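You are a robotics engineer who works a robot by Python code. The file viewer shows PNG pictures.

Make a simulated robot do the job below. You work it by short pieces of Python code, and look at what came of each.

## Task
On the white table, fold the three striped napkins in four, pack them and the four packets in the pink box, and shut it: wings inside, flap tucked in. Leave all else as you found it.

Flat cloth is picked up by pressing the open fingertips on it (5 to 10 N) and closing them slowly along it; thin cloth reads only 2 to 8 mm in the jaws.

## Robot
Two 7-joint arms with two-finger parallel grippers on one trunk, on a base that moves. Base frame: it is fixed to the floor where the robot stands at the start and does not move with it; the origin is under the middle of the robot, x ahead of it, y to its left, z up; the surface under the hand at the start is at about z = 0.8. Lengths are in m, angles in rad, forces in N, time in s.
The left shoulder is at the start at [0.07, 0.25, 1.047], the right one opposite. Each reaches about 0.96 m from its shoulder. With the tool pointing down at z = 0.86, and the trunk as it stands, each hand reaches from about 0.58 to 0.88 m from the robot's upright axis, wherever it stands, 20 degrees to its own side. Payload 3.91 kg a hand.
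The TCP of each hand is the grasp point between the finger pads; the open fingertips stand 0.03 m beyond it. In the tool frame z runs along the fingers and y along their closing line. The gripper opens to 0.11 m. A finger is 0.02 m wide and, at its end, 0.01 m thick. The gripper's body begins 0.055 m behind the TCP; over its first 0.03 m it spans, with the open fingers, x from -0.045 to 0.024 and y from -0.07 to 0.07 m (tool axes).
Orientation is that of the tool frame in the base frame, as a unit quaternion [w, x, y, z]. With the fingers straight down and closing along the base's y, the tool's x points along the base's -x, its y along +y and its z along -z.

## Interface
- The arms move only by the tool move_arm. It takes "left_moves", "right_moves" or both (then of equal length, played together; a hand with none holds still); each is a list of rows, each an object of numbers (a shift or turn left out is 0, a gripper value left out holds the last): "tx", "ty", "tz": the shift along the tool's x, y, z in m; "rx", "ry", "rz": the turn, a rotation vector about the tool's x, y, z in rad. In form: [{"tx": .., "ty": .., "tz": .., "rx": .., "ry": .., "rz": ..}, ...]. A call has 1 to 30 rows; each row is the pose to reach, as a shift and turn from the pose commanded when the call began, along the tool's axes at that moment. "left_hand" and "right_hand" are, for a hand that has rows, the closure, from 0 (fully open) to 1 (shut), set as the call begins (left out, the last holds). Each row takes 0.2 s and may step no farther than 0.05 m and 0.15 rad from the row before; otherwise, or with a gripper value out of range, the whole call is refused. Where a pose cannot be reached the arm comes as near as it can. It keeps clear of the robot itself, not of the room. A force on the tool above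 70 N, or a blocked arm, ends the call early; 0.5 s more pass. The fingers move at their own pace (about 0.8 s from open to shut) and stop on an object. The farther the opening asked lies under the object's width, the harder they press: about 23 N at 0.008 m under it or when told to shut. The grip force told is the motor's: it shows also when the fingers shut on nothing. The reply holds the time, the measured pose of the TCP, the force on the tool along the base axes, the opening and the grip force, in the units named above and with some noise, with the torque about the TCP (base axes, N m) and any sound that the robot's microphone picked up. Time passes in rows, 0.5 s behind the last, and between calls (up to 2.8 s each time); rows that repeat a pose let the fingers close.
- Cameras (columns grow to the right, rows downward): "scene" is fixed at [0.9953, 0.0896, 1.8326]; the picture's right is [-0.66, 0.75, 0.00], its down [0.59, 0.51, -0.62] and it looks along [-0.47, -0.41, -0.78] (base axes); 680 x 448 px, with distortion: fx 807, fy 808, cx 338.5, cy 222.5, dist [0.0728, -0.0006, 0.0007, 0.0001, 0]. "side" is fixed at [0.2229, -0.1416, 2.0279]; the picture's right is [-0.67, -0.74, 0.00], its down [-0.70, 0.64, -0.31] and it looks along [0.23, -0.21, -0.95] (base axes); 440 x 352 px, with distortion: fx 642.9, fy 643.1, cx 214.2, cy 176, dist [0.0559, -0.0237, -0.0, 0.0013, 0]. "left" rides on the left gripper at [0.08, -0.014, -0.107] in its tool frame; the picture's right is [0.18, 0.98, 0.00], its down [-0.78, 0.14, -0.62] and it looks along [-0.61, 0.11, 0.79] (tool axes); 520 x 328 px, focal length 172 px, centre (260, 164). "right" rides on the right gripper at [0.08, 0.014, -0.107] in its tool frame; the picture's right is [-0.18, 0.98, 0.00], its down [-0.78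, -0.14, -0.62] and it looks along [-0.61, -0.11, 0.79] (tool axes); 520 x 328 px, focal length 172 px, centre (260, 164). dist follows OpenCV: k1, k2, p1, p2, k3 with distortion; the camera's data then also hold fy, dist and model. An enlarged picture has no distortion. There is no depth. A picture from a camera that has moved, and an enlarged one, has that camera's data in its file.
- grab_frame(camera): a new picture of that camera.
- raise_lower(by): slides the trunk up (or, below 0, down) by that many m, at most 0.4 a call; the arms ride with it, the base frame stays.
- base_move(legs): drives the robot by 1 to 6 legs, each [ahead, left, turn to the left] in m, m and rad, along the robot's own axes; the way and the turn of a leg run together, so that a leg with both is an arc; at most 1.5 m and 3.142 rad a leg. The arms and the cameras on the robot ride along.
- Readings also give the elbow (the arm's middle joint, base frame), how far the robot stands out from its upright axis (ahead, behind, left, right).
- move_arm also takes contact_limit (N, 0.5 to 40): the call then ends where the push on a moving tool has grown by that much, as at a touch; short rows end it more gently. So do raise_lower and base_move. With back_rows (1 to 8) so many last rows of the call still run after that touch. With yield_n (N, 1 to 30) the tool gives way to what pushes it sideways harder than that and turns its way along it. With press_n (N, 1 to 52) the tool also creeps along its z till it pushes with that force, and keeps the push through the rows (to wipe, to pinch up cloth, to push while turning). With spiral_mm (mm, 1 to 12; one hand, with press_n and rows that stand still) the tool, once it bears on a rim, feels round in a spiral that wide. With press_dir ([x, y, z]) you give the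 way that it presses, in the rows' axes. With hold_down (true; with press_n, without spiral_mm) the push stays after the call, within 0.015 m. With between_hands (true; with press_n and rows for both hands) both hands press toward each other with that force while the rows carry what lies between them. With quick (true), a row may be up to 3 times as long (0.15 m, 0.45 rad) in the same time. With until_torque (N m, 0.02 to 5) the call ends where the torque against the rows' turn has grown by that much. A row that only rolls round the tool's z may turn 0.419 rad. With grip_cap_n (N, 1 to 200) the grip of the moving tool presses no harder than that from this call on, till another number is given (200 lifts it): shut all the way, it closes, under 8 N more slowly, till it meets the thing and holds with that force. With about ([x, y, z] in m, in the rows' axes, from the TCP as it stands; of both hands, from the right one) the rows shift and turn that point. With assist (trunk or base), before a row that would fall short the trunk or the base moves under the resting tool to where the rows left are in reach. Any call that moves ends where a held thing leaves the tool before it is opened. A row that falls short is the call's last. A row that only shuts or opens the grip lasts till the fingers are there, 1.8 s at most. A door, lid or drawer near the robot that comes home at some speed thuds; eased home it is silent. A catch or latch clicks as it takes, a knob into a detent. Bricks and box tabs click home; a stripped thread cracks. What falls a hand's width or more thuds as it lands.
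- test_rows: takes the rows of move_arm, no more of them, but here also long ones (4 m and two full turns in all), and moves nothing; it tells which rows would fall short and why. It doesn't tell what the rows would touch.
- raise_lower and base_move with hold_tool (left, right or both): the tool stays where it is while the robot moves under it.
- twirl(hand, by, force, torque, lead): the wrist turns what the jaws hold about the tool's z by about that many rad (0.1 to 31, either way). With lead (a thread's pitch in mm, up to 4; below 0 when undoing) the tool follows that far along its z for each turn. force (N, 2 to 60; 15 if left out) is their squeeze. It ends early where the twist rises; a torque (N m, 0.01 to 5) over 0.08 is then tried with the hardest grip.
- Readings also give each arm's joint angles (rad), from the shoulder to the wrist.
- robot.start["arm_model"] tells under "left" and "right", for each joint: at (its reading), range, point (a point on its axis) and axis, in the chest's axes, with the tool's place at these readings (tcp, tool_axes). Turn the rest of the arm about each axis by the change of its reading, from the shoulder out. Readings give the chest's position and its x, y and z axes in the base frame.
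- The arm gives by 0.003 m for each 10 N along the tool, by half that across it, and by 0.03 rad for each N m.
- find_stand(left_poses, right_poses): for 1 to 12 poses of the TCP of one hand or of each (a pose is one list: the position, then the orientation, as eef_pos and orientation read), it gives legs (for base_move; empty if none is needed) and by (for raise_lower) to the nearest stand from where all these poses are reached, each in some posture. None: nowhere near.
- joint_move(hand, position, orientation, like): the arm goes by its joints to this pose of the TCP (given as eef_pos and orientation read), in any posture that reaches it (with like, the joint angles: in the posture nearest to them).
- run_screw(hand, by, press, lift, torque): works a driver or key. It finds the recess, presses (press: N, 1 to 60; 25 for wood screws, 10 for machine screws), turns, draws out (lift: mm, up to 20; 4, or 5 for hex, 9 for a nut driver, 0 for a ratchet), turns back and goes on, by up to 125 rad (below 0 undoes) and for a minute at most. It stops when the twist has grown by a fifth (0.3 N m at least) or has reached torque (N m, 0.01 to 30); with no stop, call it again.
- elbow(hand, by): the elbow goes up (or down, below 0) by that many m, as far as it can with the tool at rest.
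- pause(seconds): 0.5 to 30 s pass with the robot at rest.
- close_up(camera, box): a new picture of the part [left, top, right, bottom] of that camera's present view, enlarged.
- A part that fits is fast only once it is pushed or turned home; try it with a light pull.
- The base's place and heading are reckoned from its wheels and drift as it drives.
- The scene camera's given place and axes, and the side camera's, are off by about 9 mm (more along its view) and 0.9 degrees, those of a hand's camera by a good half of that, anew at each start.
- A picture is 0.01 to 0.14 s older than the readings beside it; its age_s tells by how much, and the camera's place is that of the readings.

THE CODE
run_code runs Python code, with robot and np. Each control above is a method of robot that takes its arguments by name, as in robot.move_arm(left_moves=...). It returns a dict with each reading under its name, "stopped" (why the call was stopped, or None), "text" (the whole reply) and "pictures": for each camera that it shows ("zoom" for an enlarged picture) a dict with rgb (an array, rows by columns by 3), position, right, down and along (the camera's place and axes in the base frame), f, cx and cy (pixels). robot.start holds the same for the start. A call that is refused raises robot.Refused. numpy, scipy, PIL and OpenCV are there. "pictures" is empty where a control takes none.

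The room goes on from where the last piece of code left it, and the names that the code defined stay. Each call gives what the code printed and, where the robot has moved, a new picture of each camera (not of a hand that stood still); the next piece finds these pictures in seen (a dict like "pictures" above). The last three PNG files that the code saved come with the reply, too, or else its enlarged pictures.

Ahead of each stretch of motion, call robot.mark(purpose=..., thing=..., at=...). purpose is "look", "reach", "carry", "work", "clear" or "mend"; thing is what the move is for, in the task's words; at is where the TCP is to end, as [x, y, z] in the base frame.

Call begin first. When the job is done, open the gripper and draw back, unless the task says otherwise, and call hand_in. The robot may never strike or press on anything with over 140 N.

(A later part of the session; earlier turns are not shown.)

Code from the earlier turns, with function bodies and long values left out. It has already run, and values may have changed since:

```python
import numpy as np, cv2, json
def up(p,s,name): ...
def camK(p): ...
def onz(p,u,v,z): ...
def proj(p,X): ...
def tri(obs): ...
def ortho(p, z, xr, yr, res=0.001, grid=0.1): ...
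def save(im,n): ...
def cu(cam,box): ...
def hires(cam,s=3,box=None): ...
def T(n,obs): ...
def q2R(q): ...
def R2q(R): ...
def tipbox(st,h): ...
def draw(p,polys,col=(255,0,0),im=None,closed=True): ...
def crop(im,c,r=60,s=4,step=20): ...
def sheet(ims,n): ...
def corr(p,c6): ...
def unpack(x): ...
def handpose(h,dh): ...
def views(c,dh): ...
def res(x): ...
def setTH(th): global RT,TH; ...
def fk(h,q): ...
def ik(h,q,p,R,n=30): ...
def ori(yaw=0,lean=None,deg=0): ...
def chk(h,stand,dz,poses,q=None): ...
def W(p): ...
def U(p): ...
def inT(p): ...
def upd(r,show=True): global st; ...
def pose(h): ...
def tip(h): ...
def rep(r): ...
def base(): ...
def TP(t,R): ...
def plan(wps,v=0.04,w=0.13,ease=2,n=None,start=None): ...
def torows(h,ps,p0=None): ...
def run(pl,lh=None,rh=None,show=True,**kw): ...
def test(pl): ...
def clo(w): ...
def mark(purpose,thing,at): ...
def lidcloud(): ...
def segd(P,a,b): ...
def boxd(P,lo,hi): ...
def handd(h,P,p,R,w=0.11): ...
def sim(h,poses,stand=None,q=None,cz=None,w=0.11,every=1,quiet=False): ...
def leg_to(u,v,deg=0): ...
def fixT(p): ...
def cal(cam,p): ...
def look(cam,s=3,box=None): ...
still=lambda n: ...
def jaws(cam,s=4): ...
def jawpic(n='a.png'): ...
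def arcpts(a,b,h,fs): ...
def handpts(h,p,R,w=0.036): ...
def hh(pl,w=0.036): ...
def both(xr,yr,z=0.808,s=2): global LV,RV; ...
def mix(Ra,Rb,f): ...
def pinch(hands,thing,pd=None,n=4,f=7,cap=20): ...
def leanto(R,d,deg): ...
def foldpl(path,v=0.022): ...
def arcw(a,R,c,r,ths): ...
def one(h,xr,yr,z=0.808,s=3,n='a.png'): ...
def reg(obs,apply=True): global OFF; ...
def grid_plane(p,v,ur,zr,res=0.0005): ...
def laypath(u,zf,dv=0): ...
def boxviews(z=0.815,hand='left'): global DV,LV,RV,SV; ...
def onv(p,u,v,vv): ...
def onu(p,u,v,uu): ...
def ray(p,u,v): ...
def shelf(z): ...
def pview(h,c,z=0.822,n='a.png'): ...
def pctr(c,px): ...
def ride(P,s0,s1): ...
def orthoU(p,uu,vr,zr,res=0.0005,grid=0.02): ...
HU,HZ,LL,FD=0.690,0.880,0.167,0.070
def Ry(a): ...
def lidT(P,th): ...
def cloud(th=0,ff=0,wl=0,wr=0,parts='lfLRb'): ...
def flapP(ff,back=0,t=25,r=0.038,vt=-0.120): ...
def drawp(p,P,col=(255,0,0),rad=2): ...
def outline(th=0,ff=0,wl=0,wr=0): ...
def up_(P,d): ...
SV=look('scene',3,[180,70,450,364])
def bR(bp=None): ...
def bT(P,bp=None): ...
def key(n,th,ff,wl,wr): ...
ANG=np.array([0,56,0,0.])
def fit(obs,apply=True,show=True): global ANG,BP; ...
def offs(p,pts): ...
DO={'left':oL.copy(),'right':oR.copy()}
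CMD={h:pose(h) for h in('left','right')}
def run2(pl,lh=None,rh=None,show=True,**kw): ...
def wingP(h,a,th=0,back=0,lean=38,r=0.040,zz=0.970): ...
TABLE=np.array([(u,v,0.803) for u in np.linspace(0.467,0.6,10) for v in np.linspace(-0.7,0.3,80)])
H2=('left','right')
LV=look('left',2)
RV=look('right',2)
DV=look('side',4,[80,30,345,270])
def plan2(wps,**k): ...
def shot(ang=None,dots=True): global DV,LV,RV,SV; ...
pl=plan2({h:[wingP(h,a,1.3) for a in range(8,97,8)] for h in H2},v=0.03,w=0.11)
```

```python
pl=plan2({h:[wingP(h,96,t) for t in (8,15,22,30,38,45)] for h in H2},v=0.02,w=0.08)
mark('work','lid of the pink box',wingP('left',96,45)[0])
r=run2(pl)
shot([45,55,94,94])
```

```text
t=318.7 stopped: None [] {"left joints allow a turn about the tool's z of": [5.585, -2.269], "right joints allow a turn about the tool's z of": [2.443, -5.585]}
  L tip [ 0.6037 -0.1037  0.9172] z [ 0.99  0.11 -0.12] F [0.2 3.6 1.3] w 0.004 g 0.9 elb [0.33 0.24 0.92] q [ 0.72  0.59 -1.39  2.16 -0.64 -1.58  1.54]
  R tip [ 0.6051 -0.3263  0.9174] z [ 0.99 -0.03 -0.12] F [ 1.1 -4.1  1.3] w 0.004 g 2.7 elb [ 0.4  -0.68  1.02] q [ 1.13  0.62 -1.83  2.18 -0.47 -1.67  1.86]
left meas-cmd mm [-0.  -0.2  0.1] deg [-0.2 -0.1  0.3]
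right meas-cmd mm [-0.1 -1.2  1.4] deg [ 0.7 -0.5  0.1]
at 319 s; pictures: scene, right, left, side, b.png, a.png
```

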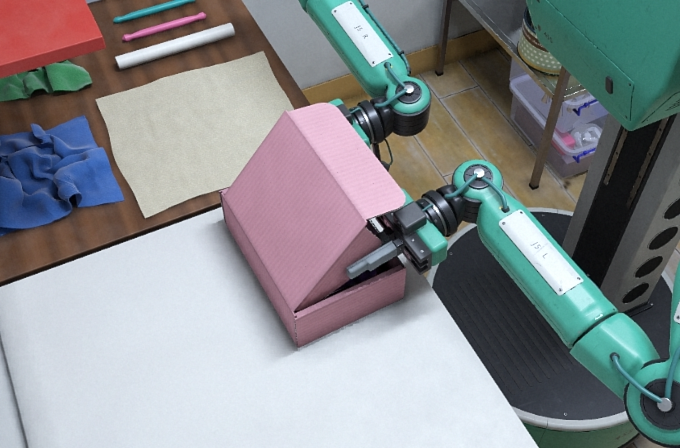

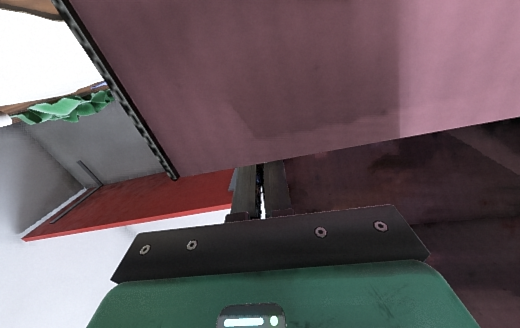

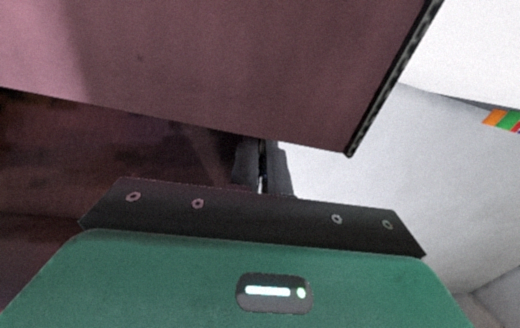

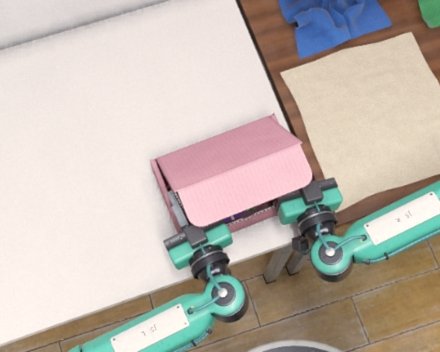

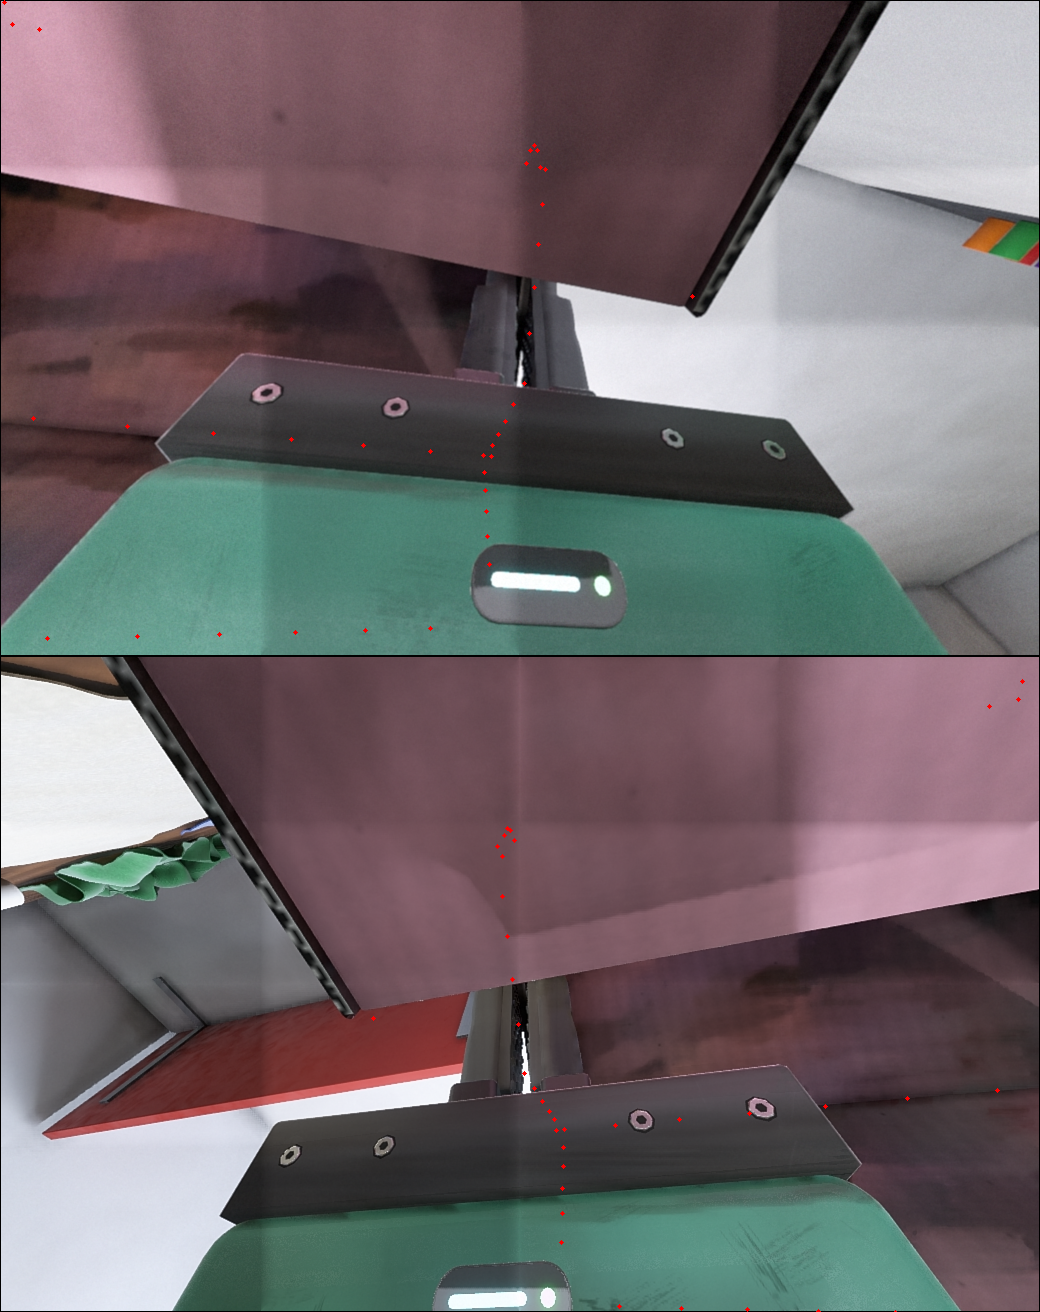

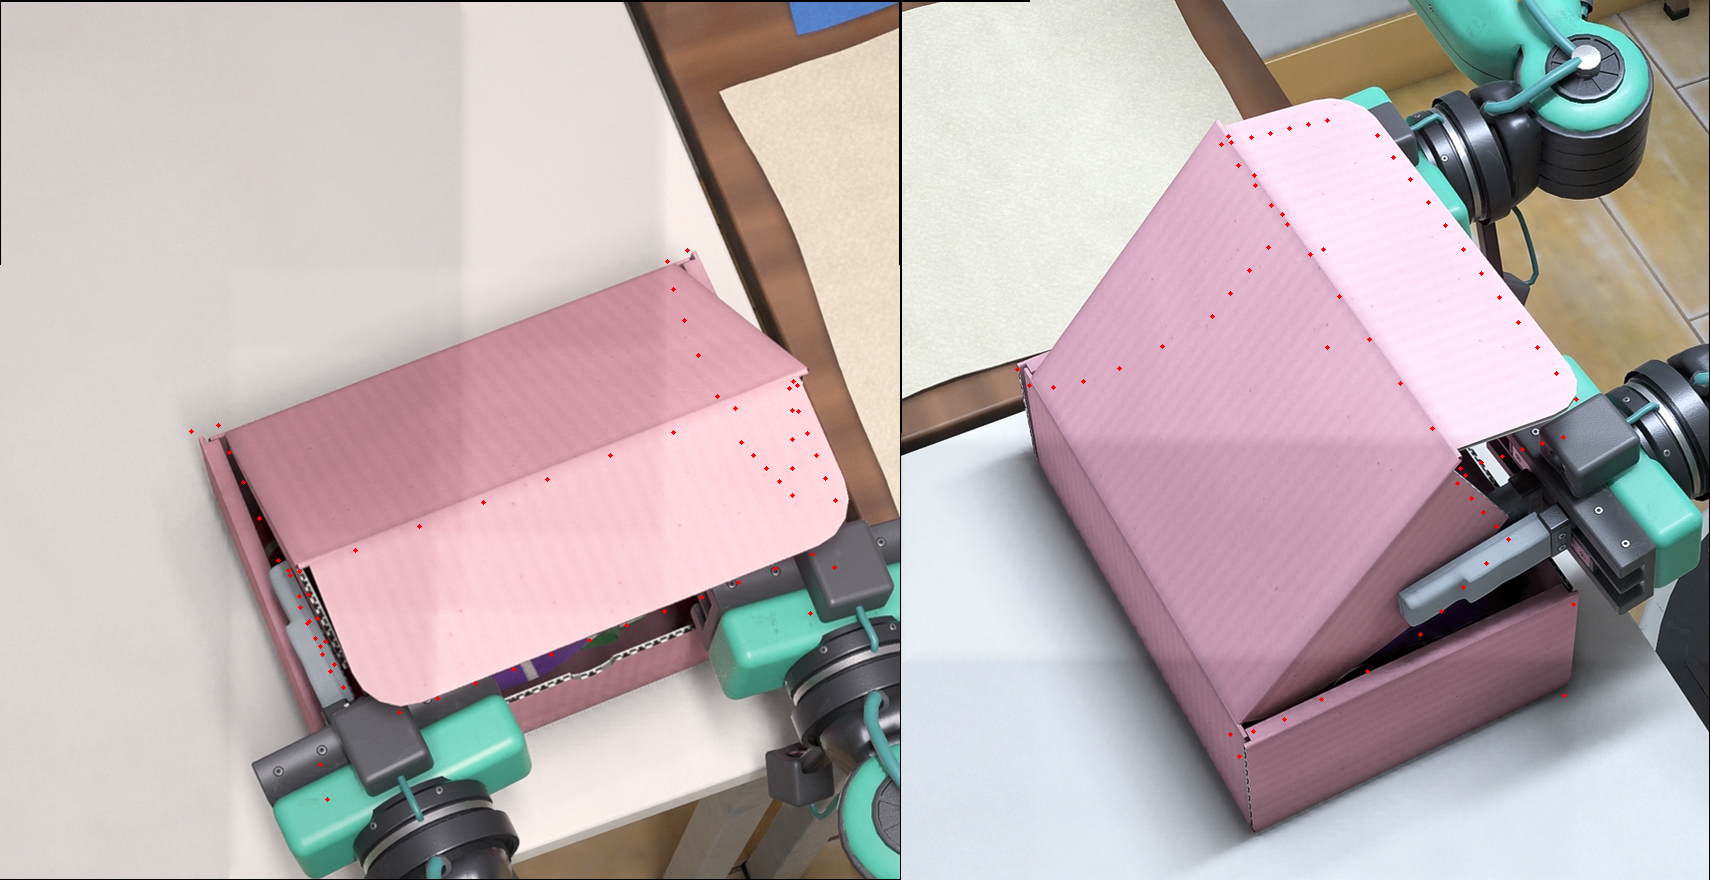

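```python
ANG=np.array([43,55,95,95.])
o=[(DV,'BLt',200,438),(DV,'BRt',696,253),(DV,'lidL',301,567),(DV,'lidR',806,371),(DV,'fL',415,703),(DV,'fR',822,545),
   (SV,'FLt',678,594),(SV,'BLt',346,742),(SV,'lidR',317,122),(SV,'lidL',559,459),(SV,'wLt',607,517),(SV,'BRt',118,365),(SV,'FLb',670,682)]
fit(o)
for h in H2: print(h,tip(h).round(4),'model tip',(lambda P:(P[0]+.03*P[1][:,2]-DO[h]).round(4))(wingP(h,ANG[2],ANG[0])))
SZ=look('scene',6,[280,200,420,340]); save(drawp(SZ,bT(outline(*ANG))),'a.png')
for s,a in [(0.01,0.002),(0.025,0.012),(0.035,0.021),(0.045,0.034),(0.057,0.053),(0.068,0.073)]: print(s,(lidT([HU-s,0,HZ+a],ANG[0])[2]-0.881).round(4))
```

```text
box [ 0.0035 -0.0079  2.7334] lid,flap,wl,wr [42.4 60.1 95.4 95. ] res mm [1.  0.5 0.3 0.4 1.8 1.3 1.6 1.3 1.  0.3 0.  1.3 1. ]
left [ 0.6037 -0.1037  0.9172] model tip [ 0.598  -0.1035  0.9196]
right [ 0.6051 -0.3263  0.9174] model tip [ 0.6088 -0.3278  0.9196]
0.01 -0.0063
0.025 -0.009
0.035 -0.0091
0.045 -0.0063
0.057 -0.0003
0.068 0.007
at 319 s; pictures: a.png
```

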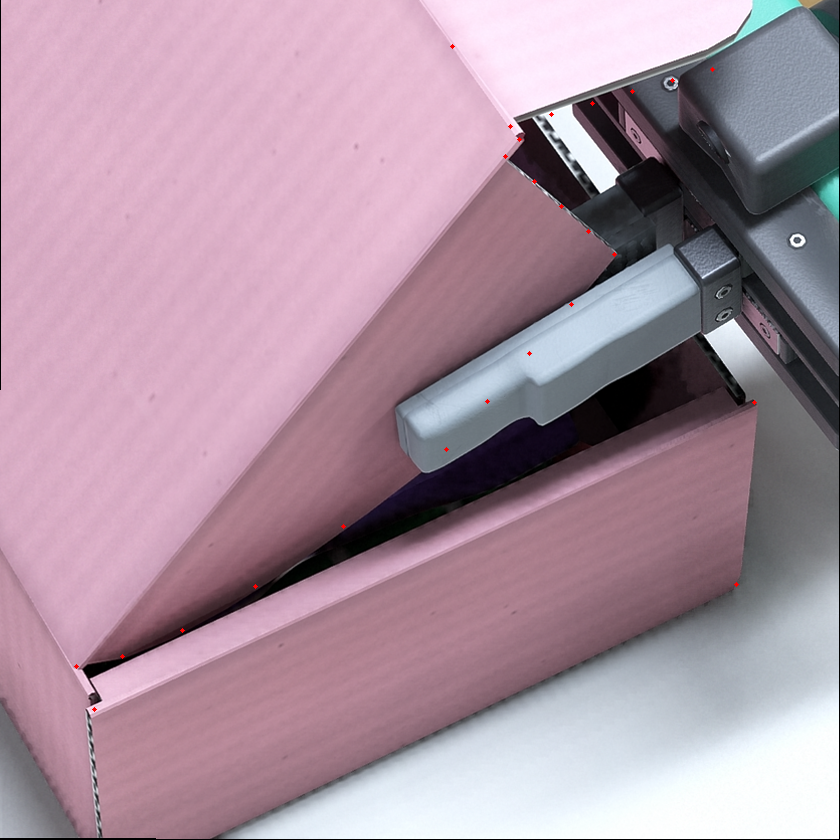

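```python
def rel(P,A,B):   # move P as A moves to B
    Rr_=B[1]@A[1].T; return (Rr_@(P[0]-A[0])+B[0],Rr_@P[1])
EZ={h:rel(CMD[h],wingP(h,96,42.4),wingP(h,91,42.4)) for h in H2}
DO={'left':np.array([0.003,-0.001,-0.001]),'right':np.array([-0.004,0.001,-0.002])}
RLid=bR()@ori(0,(-1,0.6),16)
def lidP(th,a=0.11,v=-0.17,gap=0,R=None):
    R=RLid if R is None else R
    return TP(bT(lidT([HU+0.0015+gap,v,HZ+a],th))-0.009*R[:,0]-0.004*R[:,1]+DO['left'],R)
pE,RE=EZ['left']; tE=pE+.03*RE[:,2]
wl=[TP(tE-0.04*RE[:,2],RE),TP(tE-0.072*RE[:,2]+[0,0.012,0],RE),TP((0.528,-0.055,0.955),mix(RE,RLid,.25)),TP((0.555,-0.055,1.01),mix(RE,RLid,.6)),TP((0.61,-0.11,1.025),mix(RE,RLid,.9)),lidP(42.4,gap=0.025),lidP(42.4,gap=0.006)]
pl=plan({'left':wl},start={'left':EZ['left']},v=0.03,w=0.12)
OB=bT(cloud(42.4,60,90,90))+DO['left']; OBn=bT(cloud(42.4,60,90,90,'lfRb'))+DO['left']
print(len(pl['left']),[round(float(handd('left',OB,p,R,0.018).min()),3) for p,R in pl['left']])
print([round(float(handd('left',np.vstack([OBn,TABLE]),p,R,0.018).min()),3) for p,R in pl['left']])
print(hh({'left':pl['left'],'right':[EZ['right']]*len(pl['left'])},0.018))
OBST=np.vstack([OB,TABLE]); sim('left',pl['left'],w=0.018,every=4); test(pl)
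```

```text
18 [0.0, 0.0, 0.001, 0.015, 0.022, 0.033, 0.031, 0.03, 0.028, 0.029, 0.02, 0.019, 0.028, 0.034, 0.035, 0.03, 0.015, 0.005]
[0.01, 0.02, 0.034, 0.038, 0.035, 0.033, 0.031, 0.03, 0.028, 0.029, 0.02, 0.019, 0.028, 0.034, 0.035, 0.03, 0.015, 0.005]
[0.085 0.085 0.09  0.105 0.125 0.138 0.142 0.151 0.163 0.174 0.177 0.174 0.164 0.152 0.141 0.131 0.119 0.115]
l [ 0.594 -0.101  0.918] err 0.000 arm 0.093 hand 0.000 [ 0.72  0.64 -1.42  2.21 -0.63 -1.54  1.5 ] elb [0.33 0.26 0.93]
l [ 0.53  -0.067  0.939] err 0.000 arm 0.147 hand 0.022 [ 0.69  0.76 -1.37  2.47 -0.45 -1.66  1.42] elb [0.31 0.29 0.94]
l [ 0.547 -0.055  1.002] err 0.000 arm 0.164 hand 0.028 [ 0.93  0.74 -0.97  2.47  0.52 -1.81  1.3 ] elb [0.36 0.29 1.  ]
l [ 0.61  -0.109  1.025] err 0.000 arm 0.164 hand 0.028 [ 1.12  0.51 -0.87  2.02  1.03 -1.91  1.22] elb [0.43 0.21 1.03]
l [ 0.643 -0.181  0.974] err 0.000 arm 0.090 hand 0.015 [ 1.1   0.33 -0.94  1.77  0.98 -1.86  1.18] elb [0.45 0.15 1.01]
l [ 0.635 -0.182  0.968] err 0.000 arm 0.087 hand 0.005 [ 1.08  0.33 -0.94  1.8   0.98 -1.86  1.19] elb [0.45 0.15 1.01]
18 rows; left hand would fall short: row 7, 8 (row 7: joint 4 at its end (1 is at the shoulder); short by 0.019 m and 0.122 rad; another posture of the arm reaches the last pose; with assist the robot looks for a place from which the rows are in reach)
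at 319 s; pictures: scene, side
```

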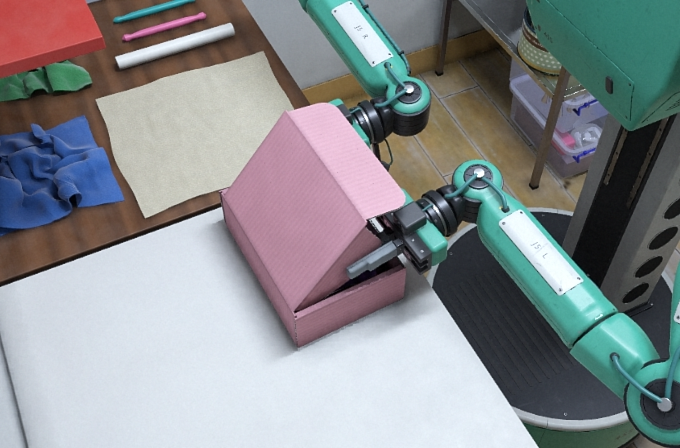

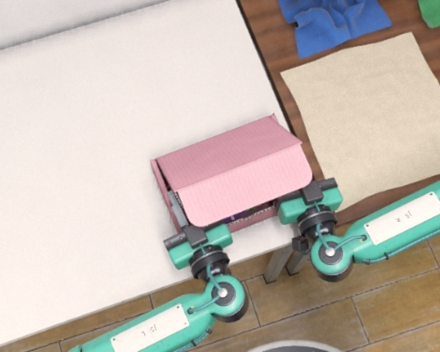

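```python
RLid=bR()@ori(0,(-0.7,1),20)
def lidP(th,a=0.11,v=-0.17,gap=0,R=None):
    R=RLid if R is None else R
    return TP(bT(lidT([HU+0.0015+gap,v,HZ+a],th))-0.009*R[:,0]-0.007*R[:,1]+DO['left'],R)
wl=[TP(tE-0.04*RE[:,2],RE),TP(tE-0.068*RE[:,2]+[0,0.006,-0.002],RE),TP((0.54,-0.05,0.92),mix(RE,RLid,.08)),TP((0.58,-0.012,0.95),mix(RE,RLid,.3)),TP((0.62,-0.02,1.0),mix(RE,RLid,.68)),TP((0.64,-0.10,1.012),mix(RE,RLid,.95)),lidP(42.4,gap=0.025),lidP(42.4,gap=0.008)]
pl=plan({'left':wl},start={'left':EZ['left']},v=0.032,w=0.12)
print(len(pl['left']),[round(float(handd('left',OB,p,R,0.018).min()),3) for p,R in pl['left']])
print([round(float(handd('left',np.vstack([OBn,TABLE]),p,R,0.018).min()),3) for p,R in pl['left']])
print(hh({'left':pl['left'],'right':[EZ['right']]*len(pl['left'])},0.018).min())
sim('left',pl['left']+[lidP(t) for t in(55,70,90)],w=0.018,every=2); test(pl)
```

```text
19 [0.0, 0.0, 0.005, 0.011, 0.035, 0.025, 0.03, 0.03, 0.037, 0.052, 0.06, 0.057, 0.045, 0.044, 0.04, 0.037, 0.03, 0.016, 0.006]
[0.009, 0.022, 0.033, 0.032, 0.038, 0.025, 0.03, 0.03, 0.037, 0.052, 0.06, 0.057, 0.045, 0.044, 0.04, 0.037, 0.03, 0.016, 0.006]
0.085
l [ 0.593 -0.101  0.919] err 0.000 arm 0.093 hand 0.000 [ 0.72  0.64 -1.42  2.21 -0.63 -1.54  1.5 ] elb [0.33 0.26 0.93]
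l [ 0.542 -0.1    0.923] err 0.000 arm 0.130 hand 0.005 [ 0.67  0.65 -1.47  2.32 -0.72 -1.64  1.46] elb [0.32 0.26 0.92]
l [ 0.542 -0.045  0.92 ] err 0.000 arm 0.144 hand 0.035 [ 0.68  0.84 -1.4   2.42 -0.51 -1.54  1.52] elb [0.29 0.32 0.96]
l [ 0.576 -0.013  0.946] err 0.000 arm 0.129 hand 0.030 [ 0.83  0.97 -1.25  2.44 -0.   -1.41  1.47] elb [0.29 0.35 1.02]
l [ 0.599 -0.014  0.974] err 0.000 arm 0.140 hand 0.037 [ 0.99  0.97 -1.14  2.36  0.49 -1.4   1.35] elb [0.32 0.35 1.05]
l [ 0.617 -0.019  0.997] err 0.000 arm 0.173 hand 0.060 [ 1.12  0.93 -1.06  2.22  0.89 -1.44  1.23] elb [0.34 0.34 1.07]
l [ 0.633 -0.054  1.009] err 0.000 arm 0.177 hand 0.045 [ 1.21  0.79 -1.04  2.04  1.16 -1.53  1.17] elb [0.39 0.31 1.08]
l [ 0.642 -0.115  1.011] err 0.000 arm 0.165 hand 0.040 [ 1.26  0.62 -1.06  1.87  1.28 -1.6   1.18] elb [0.43 0.25 1.08]
l [ 0.649 -0.174  0.992] err 0.000 arm 0.129 hand 0.030 [ 1.26  0.48 -1.11  1.78  1.24 -1.59  1.23] elb [0.46 0.2  1.07]
l [ 0.636 -0.184  0.97 ] err 0.000 arm 0.110 hand 0.006 [ 1.22  0.47 -1.13  1.8   1.22 -1.57  1.25] elb [0.45 0.2  1.06]
l [ 0.601 -0.186  0.922] err 0.000 arm 0.074 hand 0.000 [ 1.14  0.51 -1.17  1.91  1.14 -1.53  1.32] elb [0.44 0.21 1.03]
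l [ 0.594 -0.186  0.884] err 0.000 arm 0.041 hand -0.011 [ 1.08  0.52 -1.21  1.91  1.08 -1.48  1.32] elb [0.43 0.21 1.01]
19 rows; every row is in reach
at 319 s; pictures: scene, side
```

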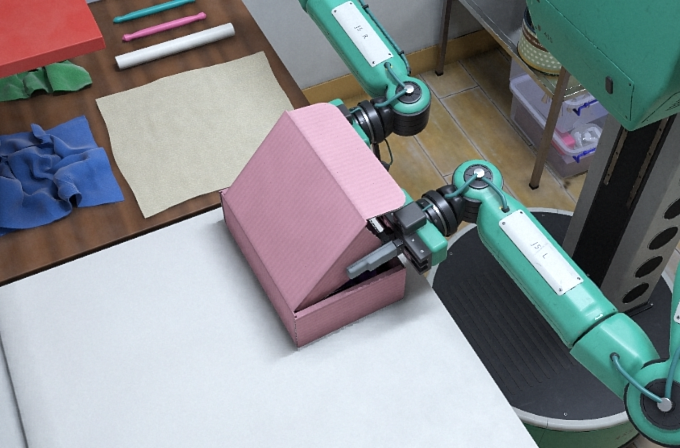

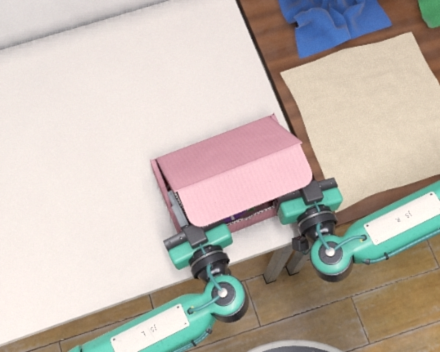

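```python
plL=pl
mark('work','wings of the pink box',EZ['left'][0])
r=run2({h:[(0.5*(CMD[h][0]+EZ[h][0]),mix(CMD[h][1],EZ[h][1],.5)),EZ[h]] for h in H2},rh=1)
mark('clear','left wing of the pink box',wl[2][0])
r=upd(robot.move_arm(left_moves=still(1),left_hand=float(clo(0.018))))
SZ=look('scene',6,[280,200,420,340]); DV=look('side',4,[100,60,325,270]); save(np.hstack([drawp(DV,bT(outline(*ANG))),SZ['rgb']]),'a.png')
```

```text
t=319.6 stopped: None [] {"left joints allow a turn about the tool's z of": [5.585, -2.618], "right joints allow a turn about the tool's z of": [2.793, -5.411]}
  L tip [ 0.6044 -0.0997  0.9167] z [ 0.99  0.05 -0.12] F [0.  3.2 1.3] w 0.0032 g 1.8 elb [0.33 0.26 0.93] q [ 0.73  0.64 -1.4   2.18 -0.63 -1.52  1.51]
  R tip [ 0.6048 -0.3301  0.9169] z [ 0.99  0.03 -0.11] F [ 1.9 -3.1  0.6] w 0.004 g 2.7 elb [ 0.4  -0.69  1.03] q [ 1.15  0.65 -1.87  2.19 -0.49 -1.61  1.82]
left meas-cmd mm [ 0.6  0.2 -0.7] deg [-0.2 -0.3  0.5]
right meas-cmd mm [-0.1 -1.3  1.2] deg [ 0.4 -0.6 -0.2]
t=320.4 stopped: None [] {'left_mean force': [1.5, 1.73, 0.49], 'right_mean force': [0.87, -2.67, 0.72], "left joints allow a turn about the tool's z of": [5.585, -2.618]}
  L tip [ 0.6037 -0.1003  0.9158] z [ 0.99  0.05 -0.12] F [1.  1.7 0.1] w 0.0184 g 0.7 elb [0.33 0.26 0.93] q [ 0.73  0.64 -1.4   2.18 -0.63 -1.52  1.51]
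  R tip [ 0.6048 -0.3295  0.9161] z [ 0.99  0.03 -0.11] F [ 1.4 -2.2  1. ] w 0.0024 g 23.0 elb [ 0.4  -0.69  1.03] q [ 1.15  0.66 -1.87  2.2  -0.49 -1.6   1.81]
Traceback (most recent call last):
  File "code136", line 6, in <module>
    SZ=look('scene',6,[280,200,420,340]); DV=look('side',4,[100,60,325,270]); save(np.hstack([drawp(DV,bT(outline(*ANG))),SZ['rgb']]),'a.png')
  File "code14", line 8, in look
    def look(cam,s=3,box=None): return cal(cam,hires(cam,s,box))
                                               ~~~~~^^^^^^^^^^^
  File "code4", line 5, in hires
    W,H=SZ[cam]; f,cx,cy=FC[cam]
        ~~^^^^^
KeyError: 'scene'
at 320 s; pictures: scene, right, left, side
```

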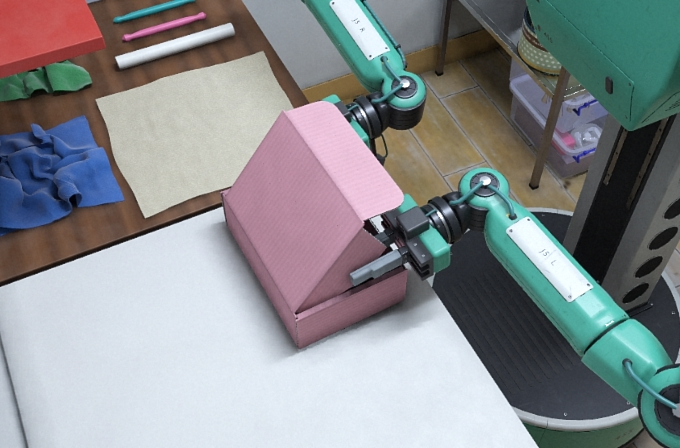

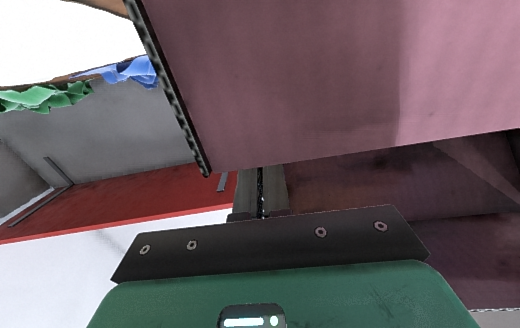

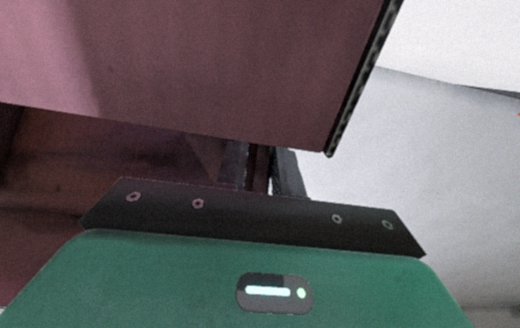

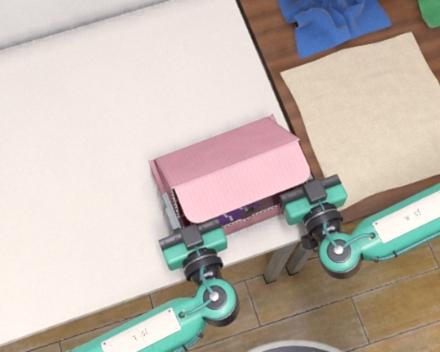

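```python
SZ={'scene':(680,448),'side':(440,352),'left':(520,328),'right':(520,328)}
S6=look('scene',6,[280,200,420,340]); DV=look('side',4,[100,60,325,270]); save(np.hstack([drawp(DV,bT(outline(*ANG))),S6['rgb']]),'a.png')
SV=look('scene',3,[180,70,450,364]); LV=look('left',4,[150,60,400,220]); save(np.hstack([drawp(SV,bT(outline(*ANG)))[:880],np.pad(LV['rgb'],((0,240),(0,0),(0,0)))]),'b.png')
```

```text
at 320 s; pictures: a.png, b.png
```

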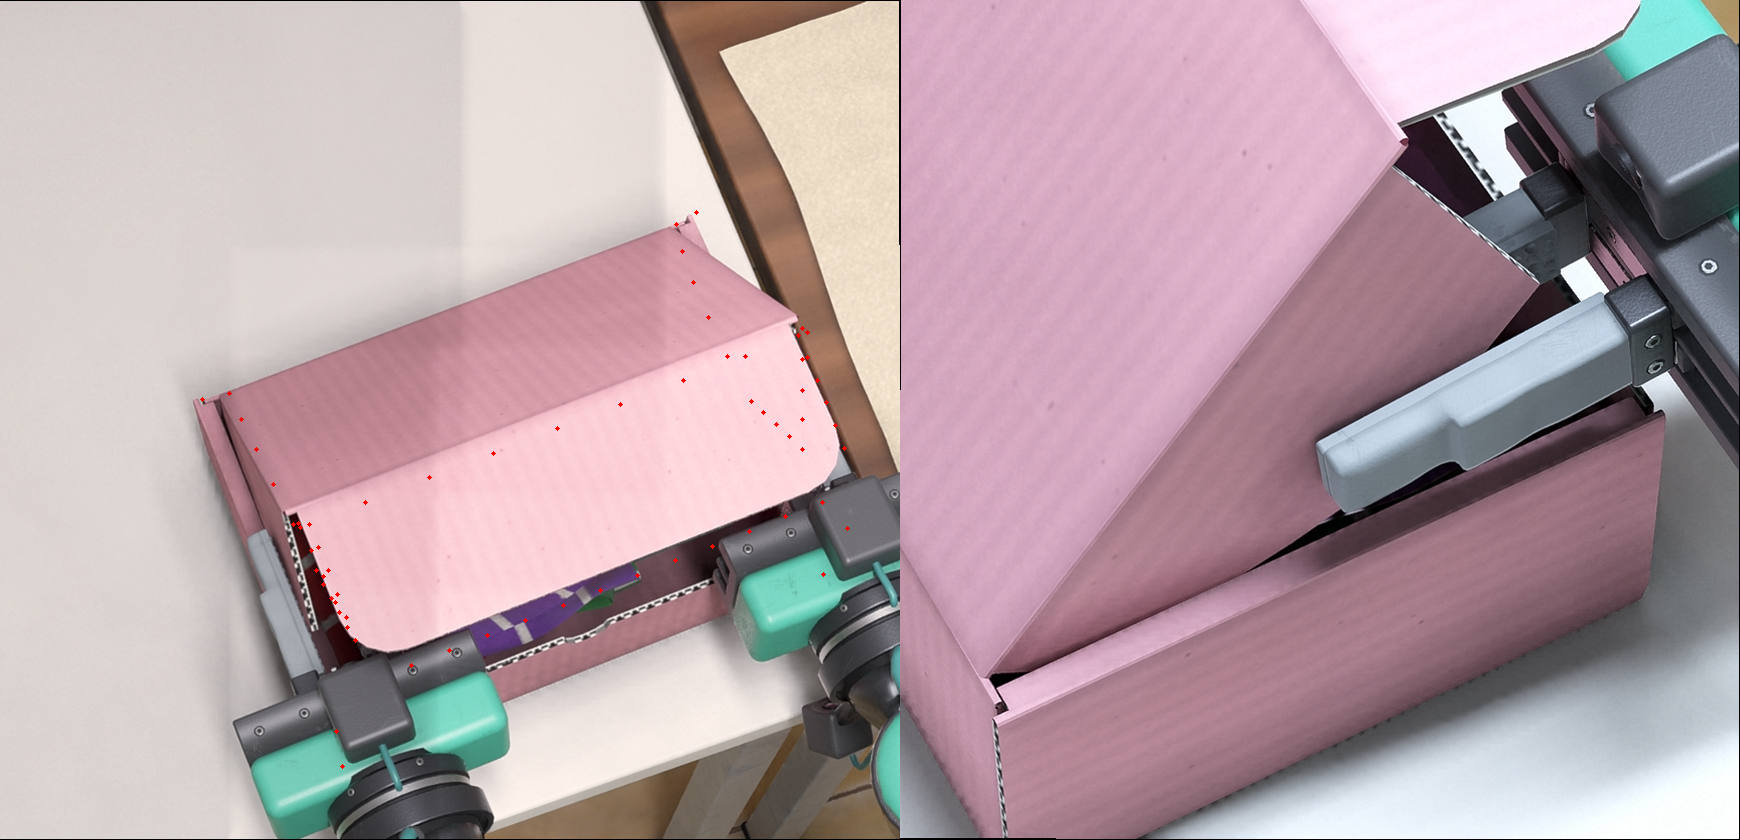

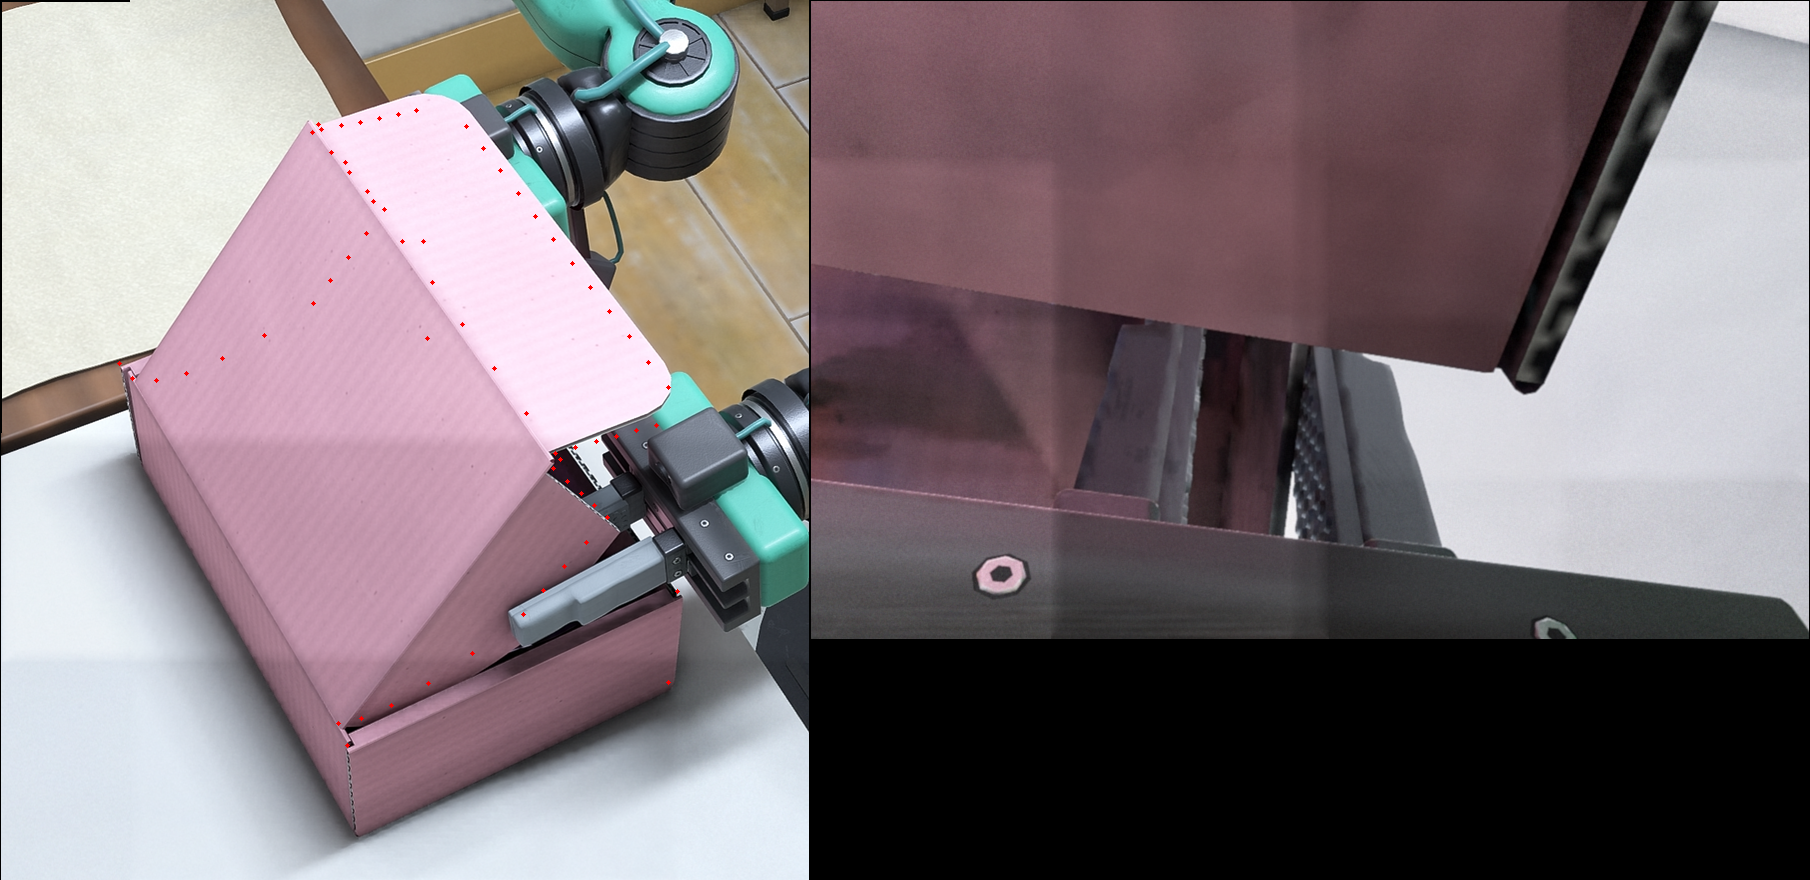

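```python
o=[(DV,'BLt',195,401),(DV,'BRt',691,216),(DV,'lidL',285,513),(DV,'lidR',796,319),(DV,'fL',398,650),(DV,'fR',815,491),(DV,'wLt',316,630),
   (SV,'FLt',682,598),(SV,'BLt',350,749),(SV,'lidR',309,122),(SV,'lidL',552,460),(SV,'wLt',620,531),(SV,'BRt',122,368),(SV,'FLb',674,686)]
fit(o); th=ANG[0]
wl[-2:]=[lidP(th,gap=0.025),lidP(th,gap=0.006)]
plL=plan2({'left':wl},v=0.032,w=0.12)
OB=bT(cloud(*ANG[:2],90,90))+DO['left']; print([round(float(handd('left',OB,p,R,0.018).min()),3) for p,R in plL['left']])
k=4
r=run2({'left':plL['left'][:k]})
S6=look('scene',6,[280,200,420,340]); save(S6['rgb'],'c.png')
```

```text
box [ 0.0026 -0.0046  2.6001] lid,flap,wl,wr [39.5 59.2 86.9 95. ] res mm [0.7 0.1 0.9 0.1 0.5 1.4 0.4 1.  0.5 1.  1.  0.8 1.2 0.9]
[0.0, 0.0, 0.011, 0.014, 0.033, 0.028, 0.027, 0.027, 0.03, 0.044, 0.055, 0.051, 0.038, 0.036, 0.035, 0.034, 0.029, 0.015, 0.005]
t=321.8 stopped: None [] {"left joints allow a turn about the tool's z of": [5.411, -2.618]}
  L tip [ 0.5376 -0.074   0.9204] z [ 0.98  0.03 -0.18] F [0.9 0.9 0.1] w 0.0184 g 0.0 elb [0.29 0.29 0.93] q [ 0.66  0.74 -1.44  2.37 -0.65 -1.6   1.48]
  R tip [ 0.6041 -0.3285  0.916 ] z [ 0.99  0.04 -0.11] F [ 1.  -0.1  1.8] w 0.0024 g 23.3 elb [ 0.4  -0.7   1.04] q [ 1.15  0.66 -1.87  2.19 -0.49 -1.59  1.82]
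left meas-cmd mm [ 0.2 -0.5 -1.2] deg [-0.1  0.1  0. ]
at 322 s; pictures: scene, left, side, c.png
```

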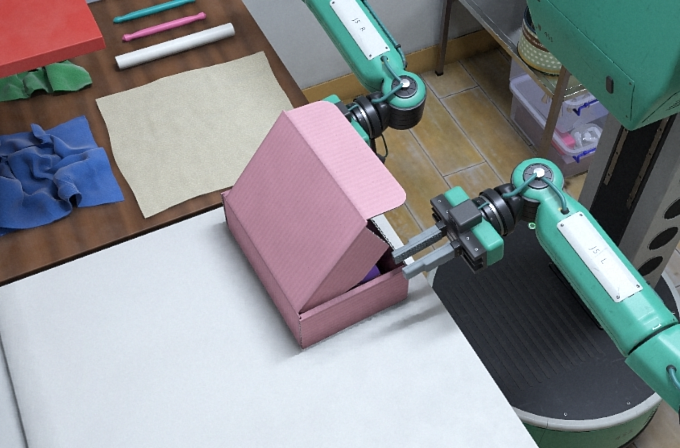

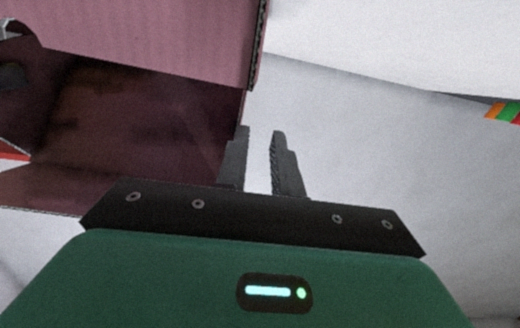

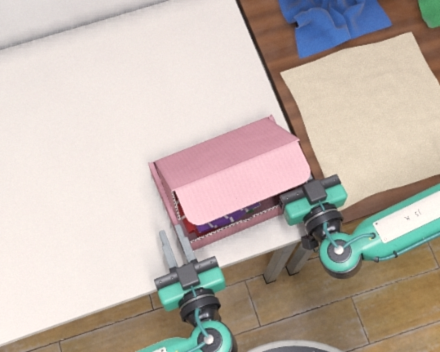

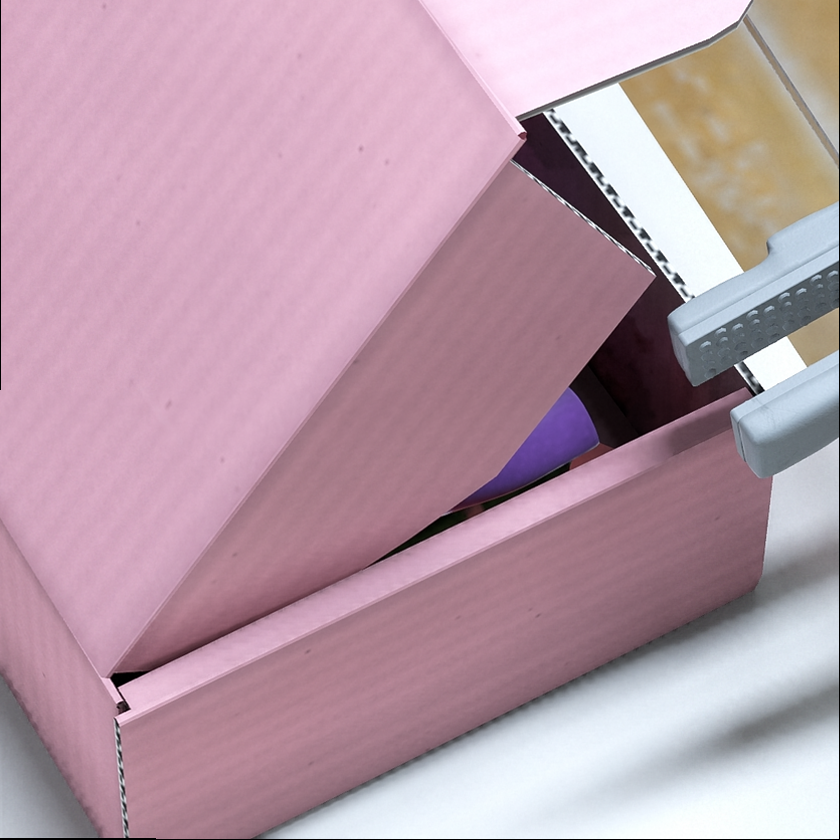

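```python
mark('reach','lid of the pink box',wl[-1][0])
r=run2(plan2({'left':wl[2:]},v=0.032,w=0.12),lh=clo(0.002))
shot()
```

```text
t=325.4 stopped: None [] {"left joints allow a turn about the tool's z of": [4.189, -1.92]}
  L tip [ 0.6391 -0.1807  0.9714] z [ 0.21 -0.27 -0.94] F [0.9 0.8 0.2] w 0.0 g 17.0 elb [0.45 0.2  1.06] q [ 1.23  0.47 -1.11  1.8   1.22 -1.58  1.24]
  R tip [ 0.604  -0.3287  0.9159] z [ 0.99  0.04 -0.11] F [0.3 0.6 1.4] w 0.0024 g 22.6 elb [ 0.4  -0.7   1.04] q [ 1.15  0.66 -1.87  2.2  -0.49 -1.59  1.82]
left meas-cmd mm [ 0.5  0.  -0.9] deg [-0.  -0.2 -0.1]
at 325 s; pictures: scene, left, side, b.png, a.png
```

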